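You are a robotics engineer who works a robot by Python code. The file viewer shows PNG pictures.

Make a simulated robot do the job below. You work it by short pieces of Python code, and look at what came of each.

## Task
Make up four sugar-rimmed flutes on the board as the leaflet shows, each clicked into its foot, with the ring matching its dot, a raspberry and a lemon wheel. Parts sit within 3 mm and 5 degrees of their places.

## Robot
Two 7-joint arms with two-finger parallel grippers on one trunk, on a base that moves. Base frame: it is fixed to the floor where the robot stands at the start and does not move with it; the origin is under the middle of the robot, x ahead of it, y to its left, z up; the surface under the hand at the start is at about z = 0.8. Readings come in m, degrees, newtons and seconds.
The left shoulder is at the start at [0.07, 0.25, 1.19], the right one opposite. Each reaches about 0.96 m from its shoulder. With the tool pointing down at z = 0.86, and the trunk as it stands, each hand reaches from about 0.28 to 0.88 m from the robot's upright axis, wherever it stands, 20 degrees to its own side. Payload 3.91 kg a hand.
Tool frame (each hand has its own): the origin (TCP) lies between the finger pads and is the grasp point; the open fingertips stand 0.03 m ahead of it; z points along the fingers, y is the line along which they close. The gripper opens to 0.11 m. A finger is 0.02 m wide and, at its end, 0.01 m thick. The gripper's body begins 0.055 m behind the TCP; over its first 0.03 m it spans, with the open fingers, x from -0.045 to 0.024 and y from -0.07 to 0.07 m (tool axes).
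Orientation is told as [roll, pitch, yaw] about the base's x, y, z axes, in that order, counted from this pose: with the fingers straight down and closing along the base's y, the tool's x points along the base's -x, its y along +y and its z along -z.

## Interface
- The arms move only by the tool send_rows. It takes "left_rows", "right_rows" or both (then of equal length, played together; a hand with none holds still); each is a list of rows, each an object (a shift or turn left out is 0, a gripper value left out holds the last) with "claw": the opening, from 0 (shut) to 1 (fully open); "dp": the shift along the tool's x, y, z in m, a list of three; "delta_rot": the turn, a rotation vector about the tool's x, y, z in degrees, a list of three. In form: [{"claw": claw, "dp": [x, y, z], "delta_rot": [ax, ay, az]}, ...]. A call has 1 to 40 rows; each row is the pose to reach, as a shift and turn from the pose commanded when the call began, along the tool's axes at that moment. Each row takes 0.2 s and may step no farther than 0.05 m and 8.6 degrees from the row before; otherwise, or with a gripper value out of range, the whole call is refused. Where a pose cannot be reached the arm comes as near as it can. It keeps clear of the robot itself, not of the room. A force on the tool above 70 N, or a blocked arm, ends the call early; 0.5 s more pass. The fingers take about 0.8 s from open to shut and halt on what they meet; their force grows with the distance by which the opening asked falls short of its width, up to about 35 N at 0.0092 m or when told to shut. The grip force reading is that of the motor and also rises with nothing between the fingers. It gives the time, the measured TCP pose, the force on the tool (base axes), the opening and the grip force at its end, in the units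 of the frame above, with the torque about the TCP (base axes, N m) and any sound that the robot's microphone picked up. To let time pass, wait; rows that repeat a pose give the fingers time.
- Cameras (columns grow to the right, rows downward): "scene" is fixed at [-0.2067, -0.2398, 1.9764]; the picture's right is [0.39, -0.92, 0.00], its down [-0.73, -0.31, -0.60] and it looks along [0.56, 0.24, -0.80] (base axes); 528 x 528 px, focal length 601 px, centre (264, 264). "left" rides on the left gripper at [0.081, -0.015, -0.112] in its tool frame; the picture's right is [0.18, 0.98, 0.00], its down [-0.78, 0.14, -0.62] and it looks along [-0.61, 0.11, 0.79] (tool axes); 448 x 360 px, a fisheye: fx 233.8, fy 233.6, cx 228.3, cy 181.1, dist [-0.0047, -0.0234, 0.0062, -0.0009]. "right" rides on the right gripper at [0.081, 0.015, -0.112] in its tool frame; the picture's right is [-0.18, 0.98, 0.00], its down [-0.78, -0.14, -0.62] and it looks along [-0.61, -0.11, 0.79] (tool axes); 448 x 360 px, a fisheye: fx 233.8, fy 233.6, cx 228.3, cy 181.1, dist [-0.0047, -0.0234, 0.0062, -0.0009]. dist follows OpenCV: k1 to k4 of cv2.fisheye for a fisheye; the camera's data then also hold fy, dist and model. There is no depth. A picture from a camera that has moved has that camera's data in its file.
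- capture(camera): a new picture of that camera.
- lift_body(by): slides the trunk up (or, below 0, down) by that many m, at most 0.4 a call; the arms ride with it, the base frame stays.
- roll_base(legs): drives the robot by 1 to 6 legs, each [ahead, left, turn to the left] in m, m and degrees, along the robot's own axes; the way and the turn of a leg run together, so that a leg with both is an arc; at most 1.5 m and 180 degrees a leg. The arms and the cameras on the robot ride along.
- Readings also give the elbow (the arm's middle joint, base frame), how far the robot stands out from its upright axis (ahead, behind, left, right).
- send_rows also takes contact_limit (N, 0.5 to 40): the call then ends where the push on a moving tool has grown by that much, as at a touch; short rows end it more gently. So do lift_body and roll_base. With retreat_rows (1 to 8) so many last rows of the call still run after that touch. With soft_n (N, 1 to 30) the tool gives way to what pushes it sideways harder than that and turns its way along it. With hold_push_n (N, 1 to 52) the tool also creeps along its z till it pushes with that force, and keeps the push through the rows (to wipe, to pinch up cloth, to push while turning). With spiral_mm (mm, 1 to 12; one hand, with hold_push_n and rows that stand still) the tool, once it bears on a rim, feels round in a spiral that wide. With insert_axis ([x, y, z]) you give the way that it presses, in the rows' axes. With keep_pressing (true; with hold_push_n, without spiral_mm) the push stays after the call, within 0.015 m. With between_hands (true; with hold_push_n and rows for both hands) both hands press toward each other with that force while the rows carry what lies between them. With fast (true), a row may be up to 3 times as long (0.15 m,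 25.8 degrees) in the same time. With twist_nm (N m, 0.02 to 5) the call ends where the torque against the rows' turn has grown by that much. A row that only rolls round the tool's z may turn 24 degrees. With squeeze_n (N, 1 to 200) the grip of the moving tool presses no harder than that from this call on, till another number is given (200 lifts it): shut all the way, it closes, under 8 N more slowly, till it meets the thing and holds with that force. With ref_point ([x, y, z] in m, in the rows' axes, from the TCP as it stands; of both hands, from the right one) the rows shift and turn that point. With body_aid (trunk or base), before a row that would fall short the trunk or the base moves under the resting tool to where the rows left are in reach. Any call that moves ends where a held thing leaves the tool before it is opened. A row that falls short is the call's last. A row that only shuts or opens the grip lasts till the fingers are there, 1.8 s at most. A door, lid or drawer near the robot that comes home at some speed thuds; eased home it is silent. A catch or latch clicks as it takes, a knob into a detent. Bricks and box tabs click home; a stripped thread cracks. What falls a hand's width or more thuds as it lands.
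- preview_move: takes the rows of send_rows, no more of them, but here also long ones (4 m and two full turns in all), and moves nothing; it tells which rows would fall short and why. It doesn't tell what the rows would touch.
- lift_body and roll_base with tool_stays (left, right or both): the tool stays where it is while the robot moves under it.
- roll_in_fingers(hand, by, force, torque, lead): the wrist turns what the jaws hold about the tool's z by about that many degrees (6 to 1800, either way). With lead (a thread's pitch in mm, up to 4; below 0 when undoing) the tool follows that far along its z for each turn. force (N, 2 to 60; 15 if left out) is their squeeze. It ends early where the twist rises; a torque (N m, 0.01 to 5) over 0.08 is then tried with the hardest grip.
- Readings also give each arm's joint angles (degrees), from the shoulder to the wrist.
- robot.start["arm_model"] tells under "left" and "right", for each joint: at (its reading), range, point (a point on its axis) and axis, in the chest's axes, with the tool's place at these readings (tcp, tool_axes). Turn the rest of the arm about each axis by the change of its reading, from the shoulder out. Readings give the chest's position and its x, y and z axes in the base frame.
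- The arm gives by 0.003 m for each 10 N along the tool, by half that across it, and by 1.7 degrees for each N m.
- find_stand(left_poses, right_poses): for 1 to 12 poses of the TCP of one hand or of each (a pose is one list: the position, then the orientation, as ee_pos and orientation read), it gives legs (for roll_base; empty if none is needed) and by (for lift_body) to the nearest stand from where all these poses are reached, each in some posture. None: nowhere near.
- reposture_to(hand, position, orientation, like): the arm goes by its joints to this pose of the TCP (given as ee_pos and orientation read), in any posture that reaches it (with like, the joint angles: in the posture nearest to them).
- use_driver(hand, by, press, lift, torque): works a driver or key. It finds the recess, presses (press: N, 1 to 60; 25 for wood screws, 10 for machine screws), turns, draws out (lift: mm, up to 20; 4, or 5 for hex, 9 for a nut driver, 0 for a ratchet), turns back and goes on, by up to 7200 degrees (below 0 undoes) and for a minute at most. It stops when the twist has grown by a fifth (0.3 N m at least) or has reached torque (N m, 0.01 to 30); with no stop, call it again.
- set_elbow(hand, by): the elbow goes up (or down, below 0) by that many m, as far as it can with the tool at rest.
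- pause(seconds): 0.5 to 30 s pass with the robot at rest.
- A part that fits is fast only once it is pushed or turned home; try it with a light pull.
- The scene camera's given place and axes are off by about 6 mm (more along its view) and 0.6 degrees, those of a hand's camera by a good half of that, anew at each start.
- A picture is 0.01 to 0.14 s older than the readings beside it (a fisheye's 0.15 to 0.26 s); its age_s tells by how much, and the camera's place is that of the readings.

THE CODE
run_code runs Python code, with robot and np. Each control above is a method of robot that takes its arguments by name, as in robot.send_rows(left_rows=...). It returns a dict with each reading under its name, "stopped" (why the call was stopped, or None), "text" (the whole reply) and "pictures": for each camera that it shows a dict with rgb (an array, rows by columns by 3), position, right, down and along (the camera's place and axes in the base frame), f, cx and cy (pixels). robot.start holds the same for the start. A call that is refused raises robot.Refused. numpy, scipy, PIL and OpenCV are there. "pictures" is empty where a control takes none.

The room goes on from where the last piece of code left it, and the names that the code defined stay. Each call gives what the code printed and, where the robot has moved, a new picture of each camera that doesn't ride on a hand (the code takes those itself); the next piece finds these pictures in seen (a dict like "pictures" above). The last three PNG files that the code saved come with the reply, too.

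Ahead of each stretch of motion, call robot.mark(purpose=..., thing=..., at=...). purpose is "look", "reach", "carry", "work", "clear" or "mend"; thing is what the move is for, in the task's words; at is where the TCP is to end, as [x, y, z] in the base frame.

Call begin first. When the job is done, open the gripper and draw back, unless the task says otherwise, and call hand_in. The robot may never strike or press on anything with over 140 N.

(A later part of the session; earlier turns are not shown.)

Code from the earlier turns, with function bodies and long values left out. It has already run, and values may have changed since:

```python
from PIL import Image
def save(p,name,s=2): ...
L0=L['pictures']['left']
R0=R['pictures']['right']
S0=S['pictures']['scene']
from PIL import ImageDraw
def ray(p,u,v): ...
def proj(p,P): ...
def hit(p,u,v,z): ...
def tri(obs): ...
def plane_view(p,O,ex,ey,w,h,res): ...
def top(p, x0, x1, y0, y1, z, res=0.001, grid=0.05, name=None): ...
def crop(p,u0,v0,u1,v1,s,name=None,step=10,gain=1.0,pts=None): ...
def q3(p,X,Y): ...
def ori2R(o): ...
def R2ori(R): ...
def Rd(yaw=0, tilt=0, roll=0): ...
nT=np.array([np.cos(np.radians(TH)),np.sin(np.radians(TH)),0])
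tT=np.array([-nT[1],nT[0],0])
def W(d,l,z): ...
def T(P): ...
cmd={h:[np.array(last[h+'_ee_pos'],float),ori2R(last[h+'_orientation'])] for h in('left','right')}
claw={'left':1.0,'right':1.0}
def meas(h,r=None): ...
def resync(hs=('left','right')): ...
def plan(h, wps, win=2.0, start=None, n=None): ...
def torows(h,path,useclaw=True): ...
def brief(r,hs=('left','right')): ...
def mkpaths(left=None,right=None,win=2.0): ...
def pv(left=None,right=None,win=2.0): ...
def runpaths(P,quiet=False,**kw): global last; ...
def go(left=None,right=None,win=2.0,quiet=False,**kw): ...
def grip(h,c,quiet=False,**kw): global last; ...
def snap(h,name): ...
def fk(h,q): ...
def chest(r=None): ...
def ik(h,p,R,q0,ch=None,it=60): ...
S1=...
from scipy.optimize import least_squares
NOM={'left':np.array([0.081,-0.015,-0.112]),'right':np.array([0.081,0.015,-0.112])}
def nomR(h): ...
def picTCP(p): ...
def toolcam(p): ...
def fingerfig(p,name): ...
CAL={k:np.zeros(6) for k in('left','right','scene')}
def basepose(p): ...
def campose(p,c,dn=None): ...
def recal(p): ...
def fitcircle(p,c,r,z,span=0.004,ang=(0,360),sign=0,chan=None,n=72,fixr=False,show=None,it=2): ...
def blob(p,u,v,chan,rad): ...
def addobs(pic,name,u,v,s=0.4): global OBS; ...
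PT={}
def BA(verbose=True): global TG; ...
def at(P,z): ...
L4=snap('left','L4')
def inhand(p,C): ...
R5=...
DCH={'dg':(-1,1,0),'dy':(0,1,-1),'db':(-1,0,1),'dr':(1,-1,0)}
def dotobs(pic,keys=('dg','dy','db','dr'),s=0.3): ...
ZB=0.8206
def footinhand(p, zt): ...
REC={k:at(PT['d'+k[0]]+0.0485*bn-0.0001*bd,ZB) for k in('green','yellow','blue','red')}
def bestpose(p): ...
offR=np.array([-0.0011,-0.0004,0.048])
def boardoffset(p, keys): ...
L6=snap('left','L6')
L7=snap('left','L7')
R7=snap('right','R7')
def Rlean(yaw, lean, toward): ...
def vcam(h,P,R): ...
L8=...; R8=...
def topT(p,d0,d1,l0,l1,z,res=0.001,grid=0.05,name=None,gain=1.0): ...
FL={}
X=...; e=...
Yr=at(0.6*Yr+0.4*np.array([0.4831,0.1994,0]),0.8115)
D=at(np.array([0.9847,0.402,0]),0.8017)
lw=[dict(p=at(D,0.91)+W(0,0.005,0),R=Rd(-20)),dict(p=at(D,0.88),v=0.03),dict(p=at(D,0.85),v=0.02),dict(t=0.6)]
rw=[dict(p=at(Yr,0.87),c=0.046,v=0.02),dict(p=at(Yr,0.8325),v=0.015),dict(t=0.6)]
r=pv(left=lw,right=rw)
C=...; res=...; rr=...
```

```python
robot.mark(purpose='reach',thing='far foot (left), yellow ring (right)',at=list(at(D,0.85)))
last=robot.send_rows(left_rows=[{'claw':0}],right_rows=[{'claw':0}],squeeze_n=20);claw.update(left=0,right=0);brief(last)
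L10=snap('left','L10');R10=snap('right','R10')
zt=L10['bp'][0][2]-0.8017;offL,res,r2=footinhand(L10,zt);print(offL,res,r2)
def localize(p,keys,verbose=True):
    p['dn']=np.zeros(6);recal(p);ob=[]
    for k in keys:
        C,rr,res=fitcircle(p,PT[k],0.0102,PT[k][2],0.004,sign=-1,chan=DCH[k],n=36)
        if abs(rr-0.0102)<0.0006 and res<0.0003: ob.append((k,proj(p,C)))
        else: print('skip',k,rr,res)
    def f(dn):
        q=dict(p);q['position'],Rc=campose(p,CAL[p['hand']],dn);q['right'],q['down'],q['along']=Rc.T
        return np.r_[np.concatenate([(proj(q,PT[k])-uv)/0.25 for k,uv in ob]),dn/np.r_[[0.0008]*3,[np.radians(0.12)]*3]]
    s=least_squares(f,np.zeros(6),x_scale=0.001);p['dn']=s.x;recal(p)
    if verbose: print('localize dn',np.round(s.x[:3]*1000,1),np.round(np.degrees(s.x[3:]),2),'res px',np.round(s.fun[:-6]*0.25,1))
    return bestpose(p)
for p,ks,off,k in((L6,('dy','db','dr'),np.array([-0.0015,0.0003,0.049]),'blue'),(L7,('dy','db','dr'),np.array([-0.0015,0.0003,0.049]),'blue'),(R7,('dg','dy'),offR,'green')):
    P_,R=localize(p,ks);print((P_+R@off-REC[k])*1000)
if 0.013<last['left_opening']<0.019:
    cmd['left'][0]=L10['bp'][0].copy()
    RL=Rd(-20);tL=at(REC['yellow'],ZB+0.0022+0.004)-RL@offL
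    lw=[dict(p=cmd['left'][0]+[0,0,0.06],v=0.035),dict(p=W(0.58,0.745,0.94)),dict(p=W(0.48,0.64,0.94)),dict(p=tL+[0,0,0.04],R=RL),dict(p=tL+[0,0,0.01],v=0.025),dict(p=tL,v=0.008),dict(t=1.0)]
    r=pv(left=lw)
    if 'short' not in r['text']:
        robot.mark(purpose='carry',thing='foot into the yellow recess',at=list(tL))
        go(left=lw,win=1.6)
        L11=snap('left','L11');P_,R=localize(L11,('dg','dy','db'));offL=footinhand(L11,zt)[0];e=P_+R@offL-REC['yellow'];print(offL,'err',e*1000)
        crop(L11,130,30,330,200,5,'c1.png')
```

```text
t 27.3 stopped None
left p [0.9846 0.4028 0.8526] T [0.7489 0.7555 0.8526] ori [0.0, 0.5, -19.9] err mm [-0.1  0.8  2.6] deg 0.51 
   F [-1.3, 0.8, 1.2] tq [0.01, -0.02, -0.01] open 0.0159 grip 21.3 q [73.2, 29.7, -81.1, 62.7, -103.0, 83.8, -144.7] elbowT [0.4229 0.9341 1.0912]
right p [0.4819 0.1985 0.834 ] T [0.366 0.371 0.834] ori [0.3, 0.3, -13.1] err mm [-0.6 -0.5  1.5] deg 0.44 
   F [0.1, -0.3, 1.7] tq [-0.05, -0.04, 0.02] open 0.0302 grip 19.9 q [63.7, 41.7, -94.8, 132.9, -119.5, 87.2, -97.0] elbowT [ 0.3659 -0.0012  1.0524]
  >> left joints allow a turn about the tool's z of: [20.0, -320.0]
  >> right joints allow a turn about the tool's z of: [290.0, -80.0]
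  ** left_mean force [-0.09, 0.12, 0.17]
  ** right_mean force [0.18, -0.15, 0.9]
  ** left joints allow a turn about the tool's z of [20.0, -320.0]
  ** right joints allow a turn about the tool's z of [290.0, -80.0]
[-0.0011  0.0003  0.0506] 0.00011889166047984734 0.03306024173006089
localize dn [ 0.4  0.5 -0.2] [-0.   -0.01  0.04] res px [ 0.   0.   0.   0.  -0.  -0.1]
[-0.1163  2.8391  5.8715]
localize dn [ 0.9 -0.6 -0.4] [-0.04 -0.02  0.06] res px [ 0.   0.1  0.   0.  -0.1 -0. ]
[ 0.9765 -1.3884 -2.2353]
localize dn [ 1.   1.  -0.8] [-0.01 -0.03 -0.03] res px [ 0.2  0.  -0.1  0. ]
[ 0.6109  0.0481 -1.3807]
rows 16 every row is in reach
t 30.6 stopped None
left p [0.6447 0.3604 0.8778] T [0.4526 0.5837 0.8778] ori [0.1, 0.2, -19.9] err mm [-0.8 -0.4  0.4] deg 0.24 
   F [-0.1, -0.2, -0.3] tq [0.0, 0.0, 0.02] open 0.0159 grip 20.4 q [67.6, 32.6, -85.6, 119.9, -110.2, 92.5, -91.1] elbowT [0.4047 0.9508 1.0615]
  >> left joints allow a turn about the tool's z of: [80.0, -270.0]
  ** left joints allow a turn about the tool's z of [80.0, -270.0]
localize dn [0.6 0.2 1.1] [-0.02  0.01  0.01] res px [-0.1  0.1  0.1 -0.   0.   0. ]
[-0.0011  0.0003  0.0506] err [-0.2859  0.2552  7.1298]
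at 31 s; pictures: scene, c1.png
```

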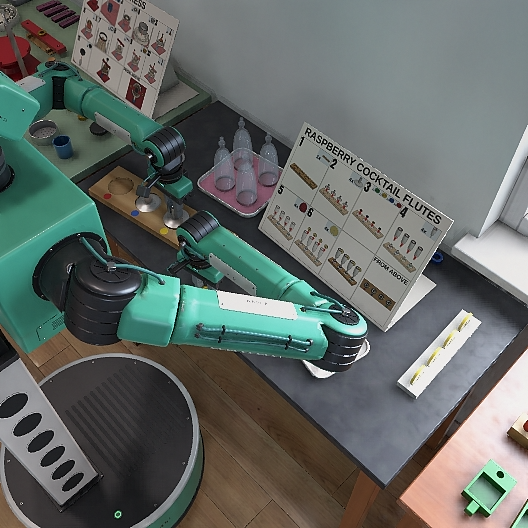

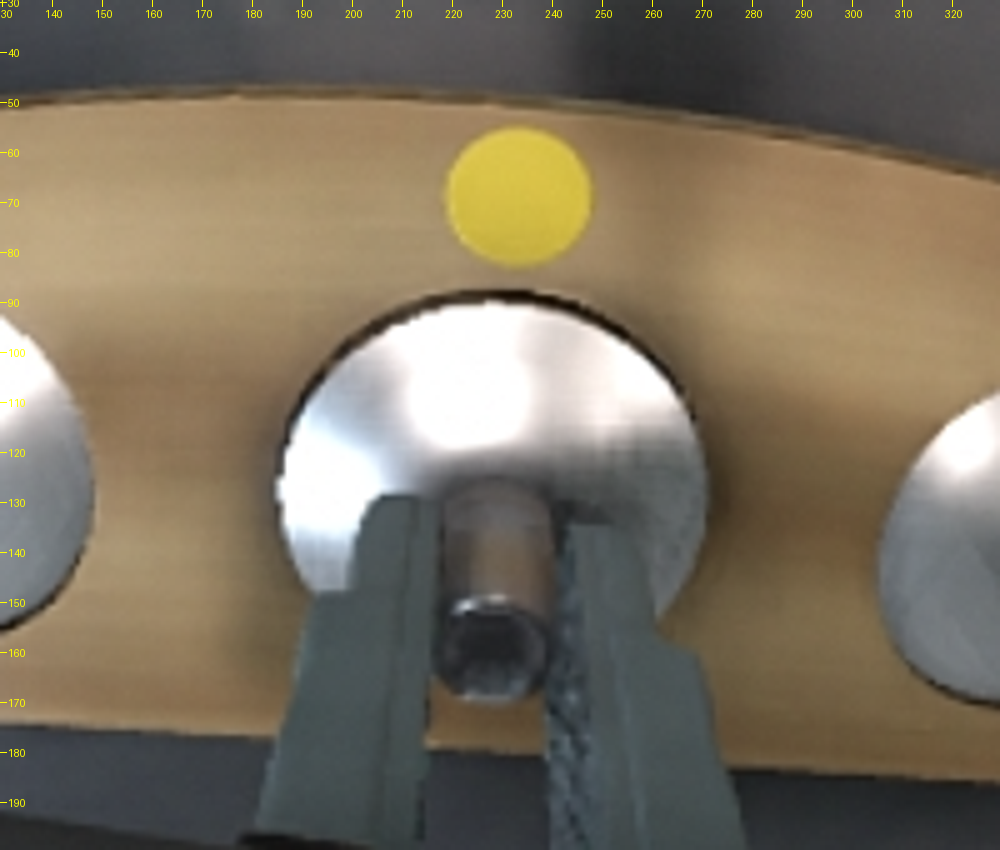

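```python
def lower(h,dxy,dzs,limit=4,quiet=False,**kw):
    c=cmd[h][0]+np.array([dxy[0],dxy[1],0]);return runpaths({h:[(c+[0,0,-dz],cmd[h][1],claw[h]) for dz in dzs]},quiet,contact_limit=limit,**kw)
robot.mark(purpose='carry',thing='foot into the yellow recess',at=list(cmd['left'][0]-[0,0,0.009]))
r=lower('left',-e*0.6,(0.002,0.005,0.008,0.010,0.0115))
L12=snap('left','L12');P_,R=localize(L12,('dg','dy','db'));e=P_+R@footinhand(L12,zt)[0]-REC['yellow'];print('err',e*1000)
if e[2]<-0.0003:
    robot.mark(purpose='clear',thing='foot',at=list(cmd['left'][0]+[0,0,0.05]))
    grip('left',0.034,True)
    Cf=at(PT['C'],0.8017)+[-0.0003,0,0]
    cmd['left'][0]=P_.copy()
    lw=[dict(p=P_+[0,0,0.05],v=0.035),dict(p=W(0.52,0.70,0.935)),dict(p=at(Cf,0.905),c=0.038),dict(p=at(Cf,0.88),v=0.03),dict(p=at(Cf,0.85),v=0.02),dict(t=0.6)]
    robot.mark(purpose='reach',thing='last foot',at=list(at(Cf,0.85)))
    go(left=lw,win=1.6)
    L13=snap('left','L13');crop(L13,150,60,310,220,5,'c1.png',pts=proj(L13,[at(Cf,0.8417),at(Cf,0.802)]))
    C,rr,res=fitcircle(L13,Cf,0.0333,0.8017,0.005,sign=-1,ang=(160-70,160+70),fixr=True);print(C-Cf,inhand(L13,C))
```

```text
t 32.2 stopped stopped in row 5 (left hand): the force on the tool changed by as much as was asked; the commanded pose now lies on the row's line, as far along as the tool got
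left p [0.6455 0.36   0.8699] T [0.4535 0.5836 0.8699] ori [0.0, 0.2, -19.9] err mm [-0.2 -0.6  4. ] deg 0.22 
   F [-0.4, -0.1, -1.0] tq [0.02, 0.01, 0.01] open 0.0159 grip 20.2 q [67.1, 32.6, -86.0, 119.3, -111.0, 91.9, -91.5] elbowT [0.4027 0.9493 1.0556]
  >> left joints allow a turn about the tool's z of: [80.0, -270.0]
  >> stopped in row 5 (left hand): the force on the tool changed by as much as was asked; the commanded pose now lies on the row's line, as far along as the tool got
  ** left joints allow a turn about the tool's z of [80.0, -270.0]
  ** stopped in row 5 (left hand) the force on the tool changed by as much as was asked; the commanded pose now lies on the row's line, as far along as the tool got
localize dn [ 1.2  0.1 -0.1] [-0.03 -0.02  0.  ] res px [-0.   0.   0.1  0.  -0.1  0. ]
err [ 1.4912 -0.3983 -1.8265]
t 35.1 stopped None
left p [0.8607 0.4895 0.849 ] T [0.601  0.7869 0.849 ] ori [-0.1, 0.3, -20.1] err mm [-1.6  0.1 -1. ] deg 0.24 
   F [0.4, 0.3, 0.4] tq [-0.02, -0.02, -0.02] open 0.0379 grip 0.0 q [67.5, 49.6, -81.1, 97.6, -105.4, 83.6, -129.6] elbowT [0.3378 1.0444 1.0873]
  >> left joints allow a turn about the tool's z of: [40.0, -320.0]
  ** left joints allow a turn about the tool's z of [40.0, -320.0]
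[-0.0025 -0.0002  0.    ] [ 0.0002 -0.0009  0.0468]
at 35 s; pictures: scene, c1.png
```

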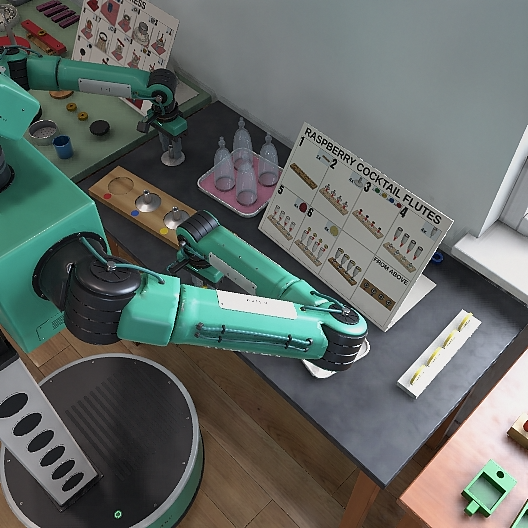

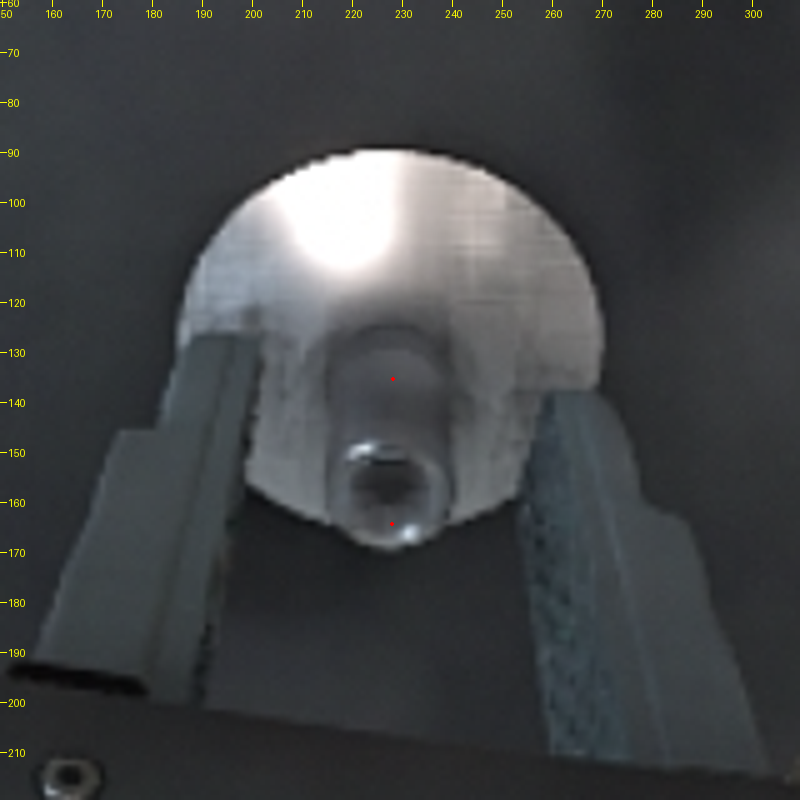

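```python
robot.mark(purpose='reach',thing='last foot',at=list(at(Cf,0.85)))
grip('left',0,squeeze_n=20)
L14=snap('left','L14');zt=L14['bp'][0][2]-0.8017;offL,res,r2=footinhand(L14,zt);print(offL,res,r2)
if 0.013<last['left_opening']<0.019:
    cmd['left'][0]=L14['bp'][0].copy()
    tL=at(REC['red'],ZB+0.0022+0.004)-RL@offL
    lw=[dict(p=cmd['left'][0]+[0,0,0.05],v=0.035),dict(p=tL+[0,0,0.032],R=RL),dict(p=tL+[0,0,0.01],v=0.025),dict(p=tL,v=0.008),dict(t=1.0)]
    r=pv(left=lw)
    if 'short' not in r['text']:
        robot.mark(purpose='carry',thing='foot into the red recess',at=list(tL))
        go(left=lw,win=1.6)
        L15=snap('left','L15');P_,R=localize(L15,('dy','db','dr'));offL=footinhand(L15,zt)[0];e=P_+R@offL-REC['red'];print(offL,'err',e*1000)
        crop(L15,130,30,330,200,5,'c1.png')
```

```text
t 36.7 stopped None
left p [0.8606 0.4895 0.8492] T [0.6009 0.7869 0.8492] ori [0.0, 0.3, -20.1] err mm [-1.7  0.1 -0.8] deg 0.22 
   F [-0.6, 0.1, -0.5] tq [-0.06, 0.0, -0.01] open 0.0156 grip 17.4 q [67.5, 49.6, -81.1, 97.6, -105.4, 83.6, -129.6] elbowT [0.3378 1.0444 1.0873]
  >> left joints allow a turn about the tool's z of: [40.0, -320.0]
  ** left_mean force [-0.04, -0.13, 0.28]
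  ** right_mean force [-0.06, 0.11, -0.02]
  ** left joints allow a turn about the tool's z of [40.0, -320.0]
[-0.0011  0.0002  0.047 ] 0.00012191963490836702 0.03285628222614574
rows 11 every row is in reach
t 39.0 stopped None
left p [0.6938 0.5551 0.8766] T [0.4218 0.7821 0.8766] ori [0.0, 0.1, -20.1] err mm [0.3 0.1 2.8] deg 0.14 
   F [0.9, -0.1, -0.7] tq [-0.02, -0.07, 0.0] open 0.0156 grip 17.9 q [63.1, 65.4, -82.5, 130.7, -109.7, 84.3, -111.8] elbowT [0.2481 1.109  1.1094]
  >> left joints allow a turn about the tool's z of: [60.0, -290.0]
  ** left joints allow a turn about the tool's z of [60.0, -290.0]
localize dn [0.5 0.3 1.3] [-0.08  0.03  0.06] res px [-0.1  0.1 -0.1  0.   0.1 -0. ]
[-0.001   0.0002  0.047 ] err [0.6715 0.7565 9.7492]
at 39 s; pictures: scene, c1.png
```

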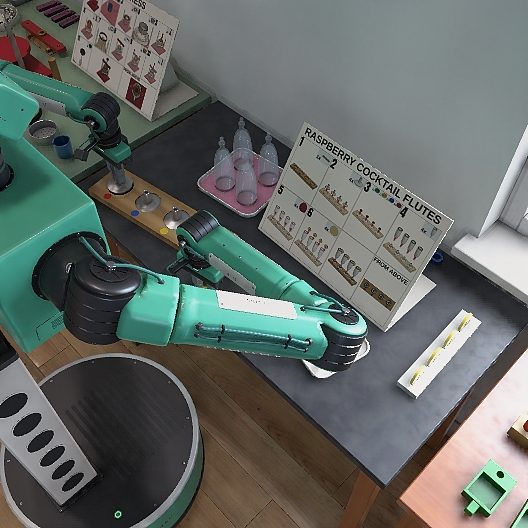

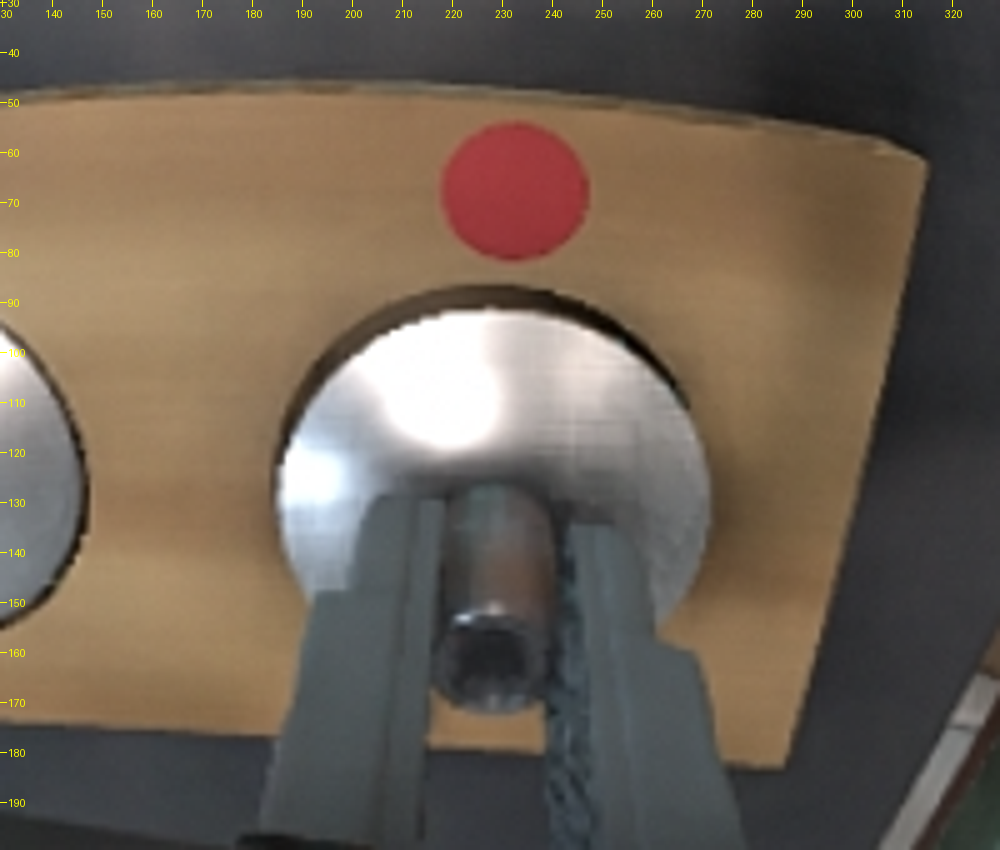

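```python
robot.mark(purpose='carry',thing='foot into the red recess',at=list(cmd['left'][0]-[0,0,0.01]))
r=lower('left',(-0.0019,-0.0002),(0.002,0.005,0.008,0.010,0.012,0.0135))
L16=snap('left','L16');P_,R=localize(L16,('dy','db','dr'));e=P_+R@footinhand(L16,0.0485)[0]-REC['red'];print('err',e*1000)
crop(L16,60,30,330,200,5,'c1.png')
def toolview(p):
    q=toolcam(p);F=np.diag([-1.,1,-1])
    for k in('position','right','down','along'): q[k]=F@q[k]
    return q,F
R10b=snap('right','R10b')
q,F=toolview(R10b)
for zt_ in(0.020,0.022,0.024):
    C,rr,res=fitcircle(q,[0,0],0.0157,-zt_,0.003,sign=-1,chan=(0,1,-1),ang=(-50,50),fixr=True);C2,r2,res2=fitcircle(q,C,0.009,-zt_,0.002,sign=1,chan=(0,1,-1),ang=(110,250));print(zt_,F@C,res,F@C2,r2)
print(R10b['bp'][0])
crop(R10b,180,110,280,200,10,'c2.png')
```

```text
t 40.1 stopped stopped in row 3 (left hand): the force on the tool changed by as much as was asked; the commanded pose now lies on the row's line, as far along as the tool got
left p [0.6898 0.5556 0.8743] T [0.4179 0.781  0.8743] ori [0.0, 0.1, -20.1] err mm [-1.8  0.8 14. ] deg 0.14 
   F [0.4, 0.2, -0.6] tq [0.0, -0.01, -0.01] open 0.0156 grip 17.4 q [62.8, 65.2, -82.6, 130.9, -110.1, 84.3, -111.4] elbowT [0.2493 1.1078 1.1079]
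  >> left joints allow a turn about the tool's z of: [60.0, -290.0]
  >> stopped in row 3 (left hand): the force on the tool changed by as much as was asked; the commanded pose now lies on the row's line, as far along as the tool got
  ** left joints allow a turn about the tool's z of [60.0, -290.0]
  ** stopped in row 3 (left hand) the force on the tool changed by as much as was asked; the commanded pose now lies on the row's line, as far along as the tool got
localize dn [ 1.8 -0.6 -0.4] [ 0.01 -0.05  0.08] res px [ 0.1  0.1  0.1  0.  -0.1  0. ]
err [-2.0014  0.699   3.9099]
0.02 [ 0.0031 -0.0002  0.02  ] 9.021745585950336e-05 [0.0023 0.0004 0.02  ] 0.008490201491379851
0.022 [ 0.0017 -0.0004  0.022 ] 8.624926200165306e-05 [0.0011 0.0002 0.022 ] 0.008622992783187488
0.024 [ 0.0002 -0.0007  0.024 ] 8.445766172612737e-05 [-0.0001 -0.0001  0.024 ] 0.008753578314163589
[0.4823 0.1986 0.8332]
at 40 s; pictures: scene, c1.png, c2.png
```

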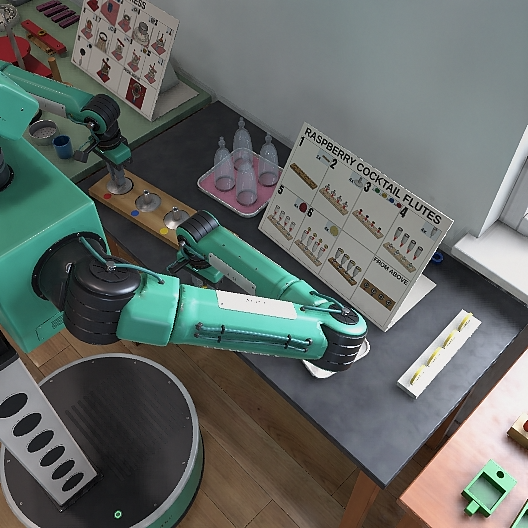

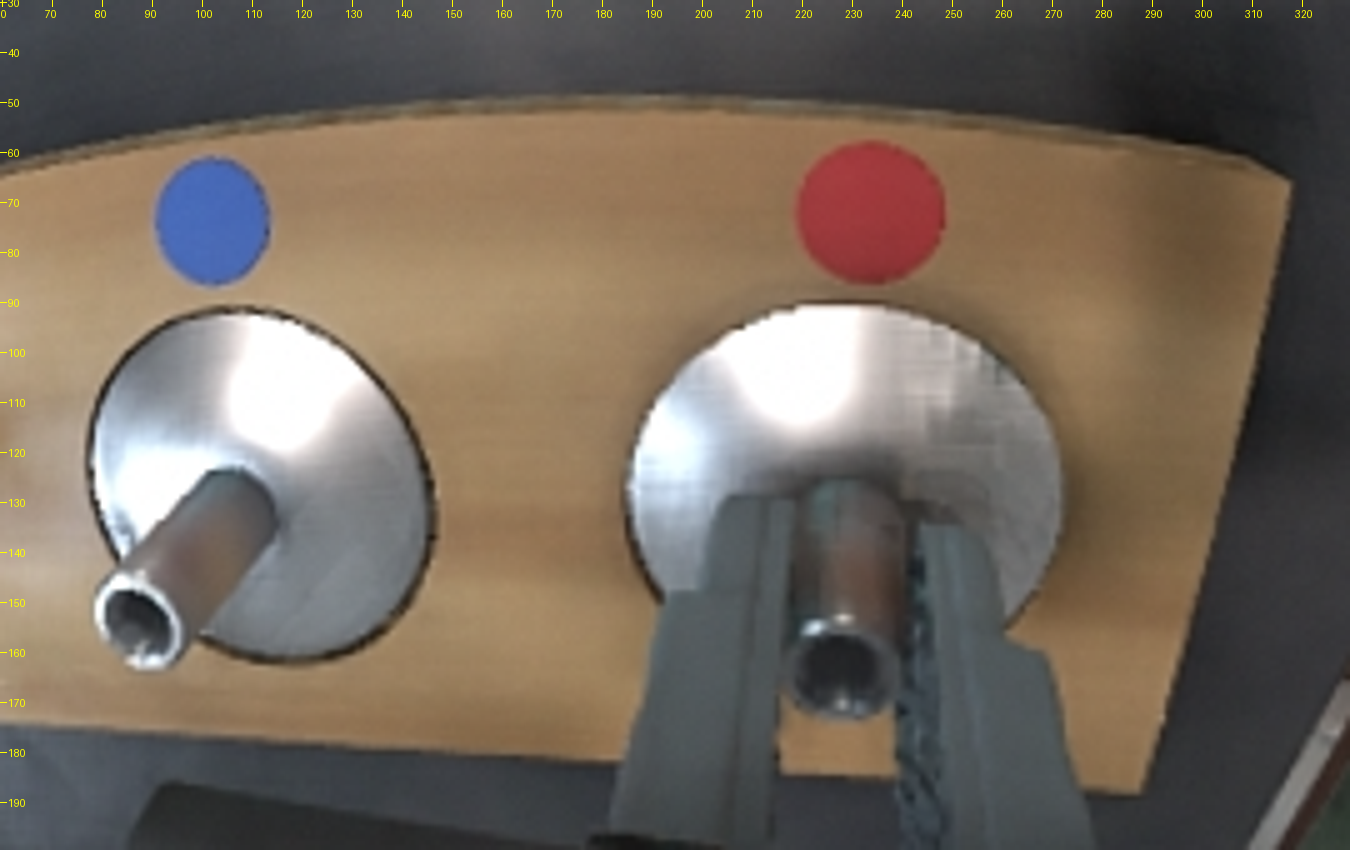

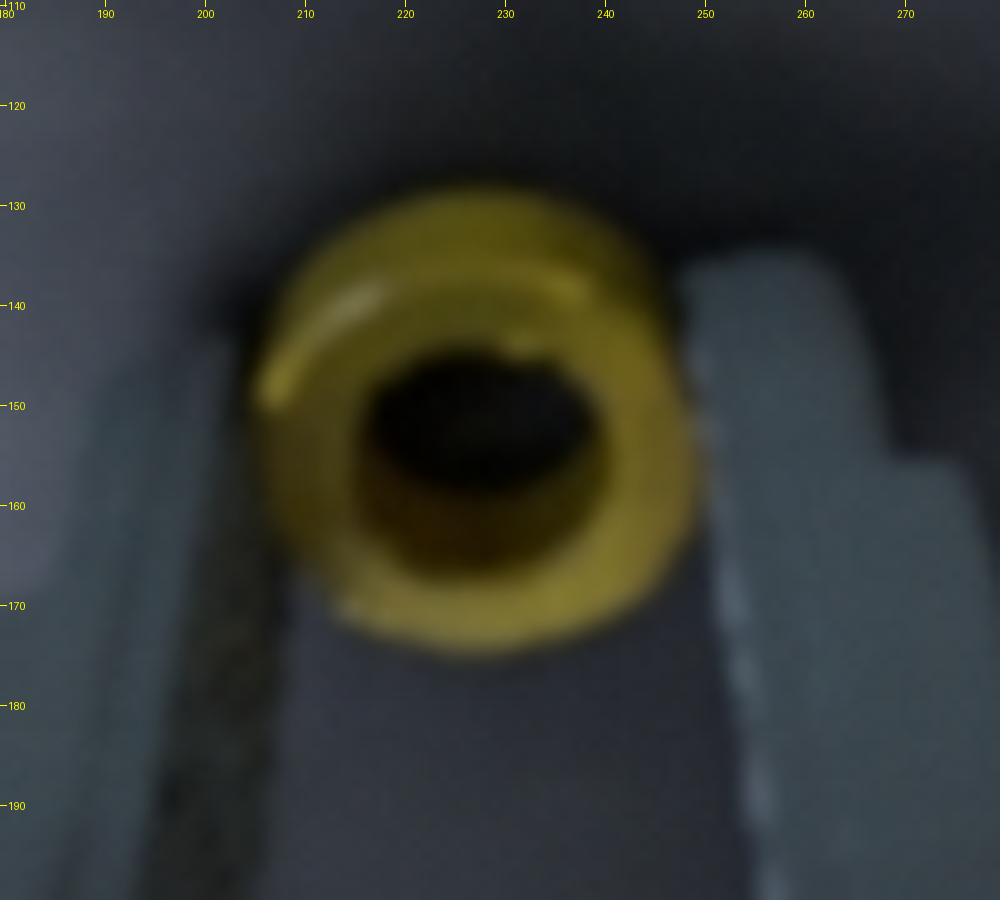

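```python
robot.mark(purpose='mend',thing='foot into the red recess',at=list(cmd['left'][0]+[0.002,-0.0007,-0.006]))
r=lower('left',(0.0020,-0.0007),(-0.0005,-0.0005,0.002,0.004,0.006,0.0075,0.0085))
L17=snap('left','L17');P_,R=localize(L17,('dy','db','dr'));o=footinhand(L17,0.0485);e=P_+R@o[0]-REC['red'];print(o,'err',e*1000)
crop(L17,60,30,330,200,5,'c1.png')
```

```text
t 41.8 stopped stopped in row 6 (left hand): the force on the tool changed by as much as was asked; the commanded pose now lies on the row's line, as far along as the tool got
left p [0.6929 0.553  0.8693] T [0.4217 0.7798 0.8693] ori [0.0, 0.1, -20.1] err mm [ 1.1 -1.9  3.5] deg 0.00 
   F [-0.2, 0.4, -0.2] tq [-0.02, -0.01, -0.03] open 0.0156 grip 17.3 q [62.4, 64.9, -82.7, 130.1, -110.5, 83.9, -111.8] elbowT [0.2495 1.1075 1.1078]
  >> left joints allow a turn about the tool's z of: [60.0, -290.0]
  >> stopped in row 6 (left hand): the force on the tool changed by as much as was asked; the commanded pose now lies on the row's line, as far along as the tool got
  ** left joints allow a turn about the tool's z of [60.0, -290.0]
  ** stopped in row 6 (left hand) the force on the tool changed by as much as was asked; the commanded pose now lies on the row's line, as far along as the tool got
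localize dn [ 1.5  1.  -0.3] [ 0.01 -0.03  0.06] res px [-0.   0.1  0.1  0.   0.  -0. ]
(array([-0.0006,  0.0004,  0.0485]), np.float64(0.00010658237553764905), np.float64(0.03319576619702991)) err [ 0.8209 -0.2073 -0.5213]
at 42 s; pictures: scene, c1.png
```

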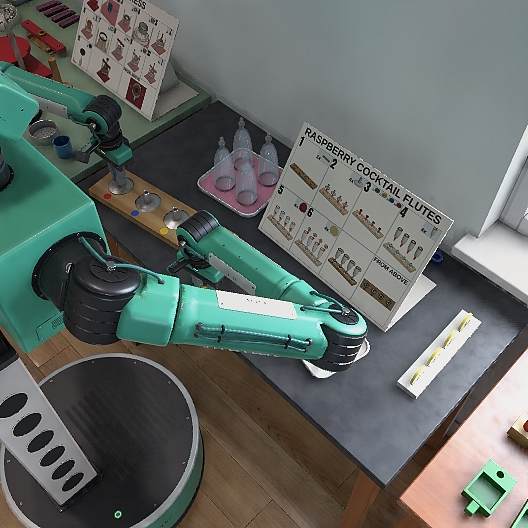

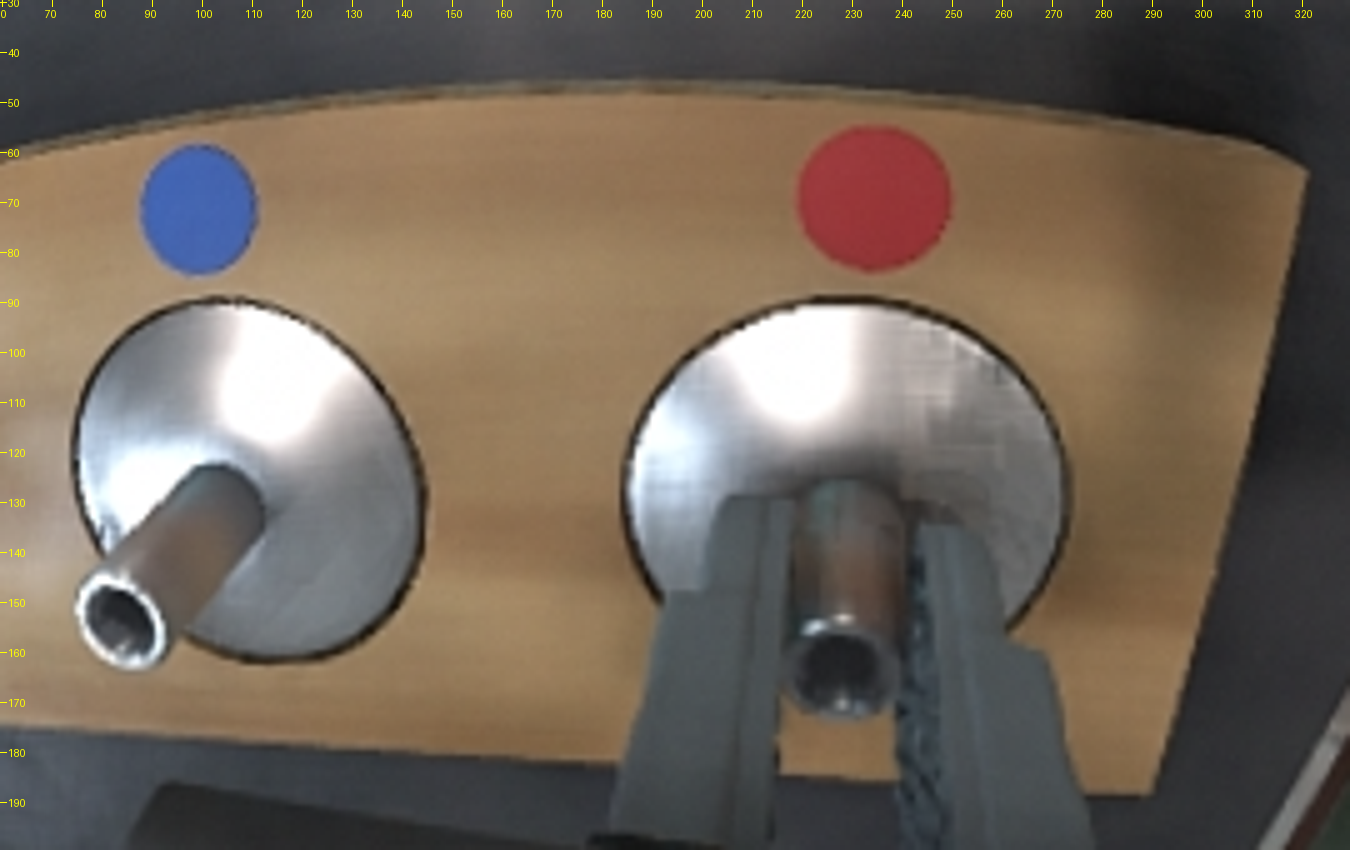

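```python
def hitplane(p,u,v,P0,n):
    d=ray(p,u,v);return p['position']+d*((P0-p['position'])@n)/(d@n)
for z in(0.87,0.875,0.88): print(z,'front top',T(hit(S1,453,245.3,z)),'far along',T(hit(S1,527,293.5,z)),'wall',T(hit(S1,467,232,z)),'reveal',T(hit(S1,476.3,237,z)),'L8 front',T(hit(L8,32,141.5,z)),'L8 wall',T(hit(L8,40.5,162,z)))
# gripper body from its own camera
for h,p,pp in(('left',L0,{'rail lo -':(275,560),'rail hi -':(215,668),'rail lo +':(1090,665),'rail hi +':(1140,770),'green -':(137,870),'green +':(1186,930)}),):
    q=toolcam(p)
    for k,(X,Y_) in pp.items(): print(k,hitplane(q,X/3-1/3,Y_/3-1/3,np.array([0.0234,0,0]),np.array([1.,0,0])))
def skel(p,r,h,name,box,s=6):
    P,R,pts,axs=fk(h,r[h+'_joint angles']);cp,cR=chest(r);pts=pts@cR.T+cp;axs=axs@cR.T;P=cR@P+cp;R=cR@R
    print('fk err',P-np.array(r[h+'_ee_pos']))
    th=np.linspace(0,6.28,40);wc=pts[5];a=axs[5];u=np.cross(a,[0,0,1]);u/=np.linalg.norm(u);v=np.cross(a,u)
    X=[wc+a*t+0.04*(u*np.cos(x)+v*np.sin(x)) for t in(-0.045,0.045) for x in th]+[wc+a*t for t in np.arange(-0.08,0.081,0.01)]+[pts[3]+(wc-pts[3])*t for t in np.linspace(0,1,38)]
    X+=[P+R@np.array([x,y,z]) for x in(-0.045,0.024) for y in(-0.06,0.06) for z in np.arange(-0.055,-0.11,-0.01)]+[P+R@NOM[h]]
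    crop(p,*box,s,name,pts=proj(p,np.array(X)))
skel(S0,robot.start,'right','c1.png',(385,110,528,270),8)
skel(S0,robot.start,'left','c2.png',(60,70,240,215),7)
crop(L8,0,60,130,200,8,'c3.png',gain=1.0)
```

```text
0.87 front top [0.8477 0.0284 0.87  ] far along [ 0.8511 -0.1668  0.87  ] wall [0.906  0.0289 0.87  ] reveal [0.9088 0.0045 0.87  ] L8 front [0.8212 0.0384 0.87  ] L8 wall [0.9055 0.0115 0.87  ]
0.875 front top [0.8434 0.0269 0.875 ] far along [ 0.8468 -0.1674  0.875 ] wall [0.9015 0.0274 0.875 ] reveal [0.9043 0.0031 0.875 ] L8 front [0.8174 0.0543 0.875 ] L8 wall [0.9   0.028 0.875]
0.88 front top [0.8391 0.0254 0.88  ] far along [ 0.8425 -0.168   0.88  ] wall [0.897 0.026 0.88 ] reveal [0.8997 0.0018 0.88  ] L8 front [0.8137 0.0703 0.88  ] L8 wall [0.8944 0.0444 0.88  ]
rail lo - [ 0.0234 -0.0536 -0.0566]
rail hi - [ 0.0234 -0.0532 -0.0739]
rail lo + [ 0.0234  0.0528 -0.0562]
rail hi + [ 0.0234  0.0532 -0.0744]
green - [ 0.0234 -0.0516 -0.0977]
green + [ 0.0234  0.0509 -0.0971]
fk err [-0.0044 -0.0013  0.0017]
fk err [-0.0034 -0.0023  0.0031]
at 42 s; pictures: c1.png, c2.png, c3.png
```

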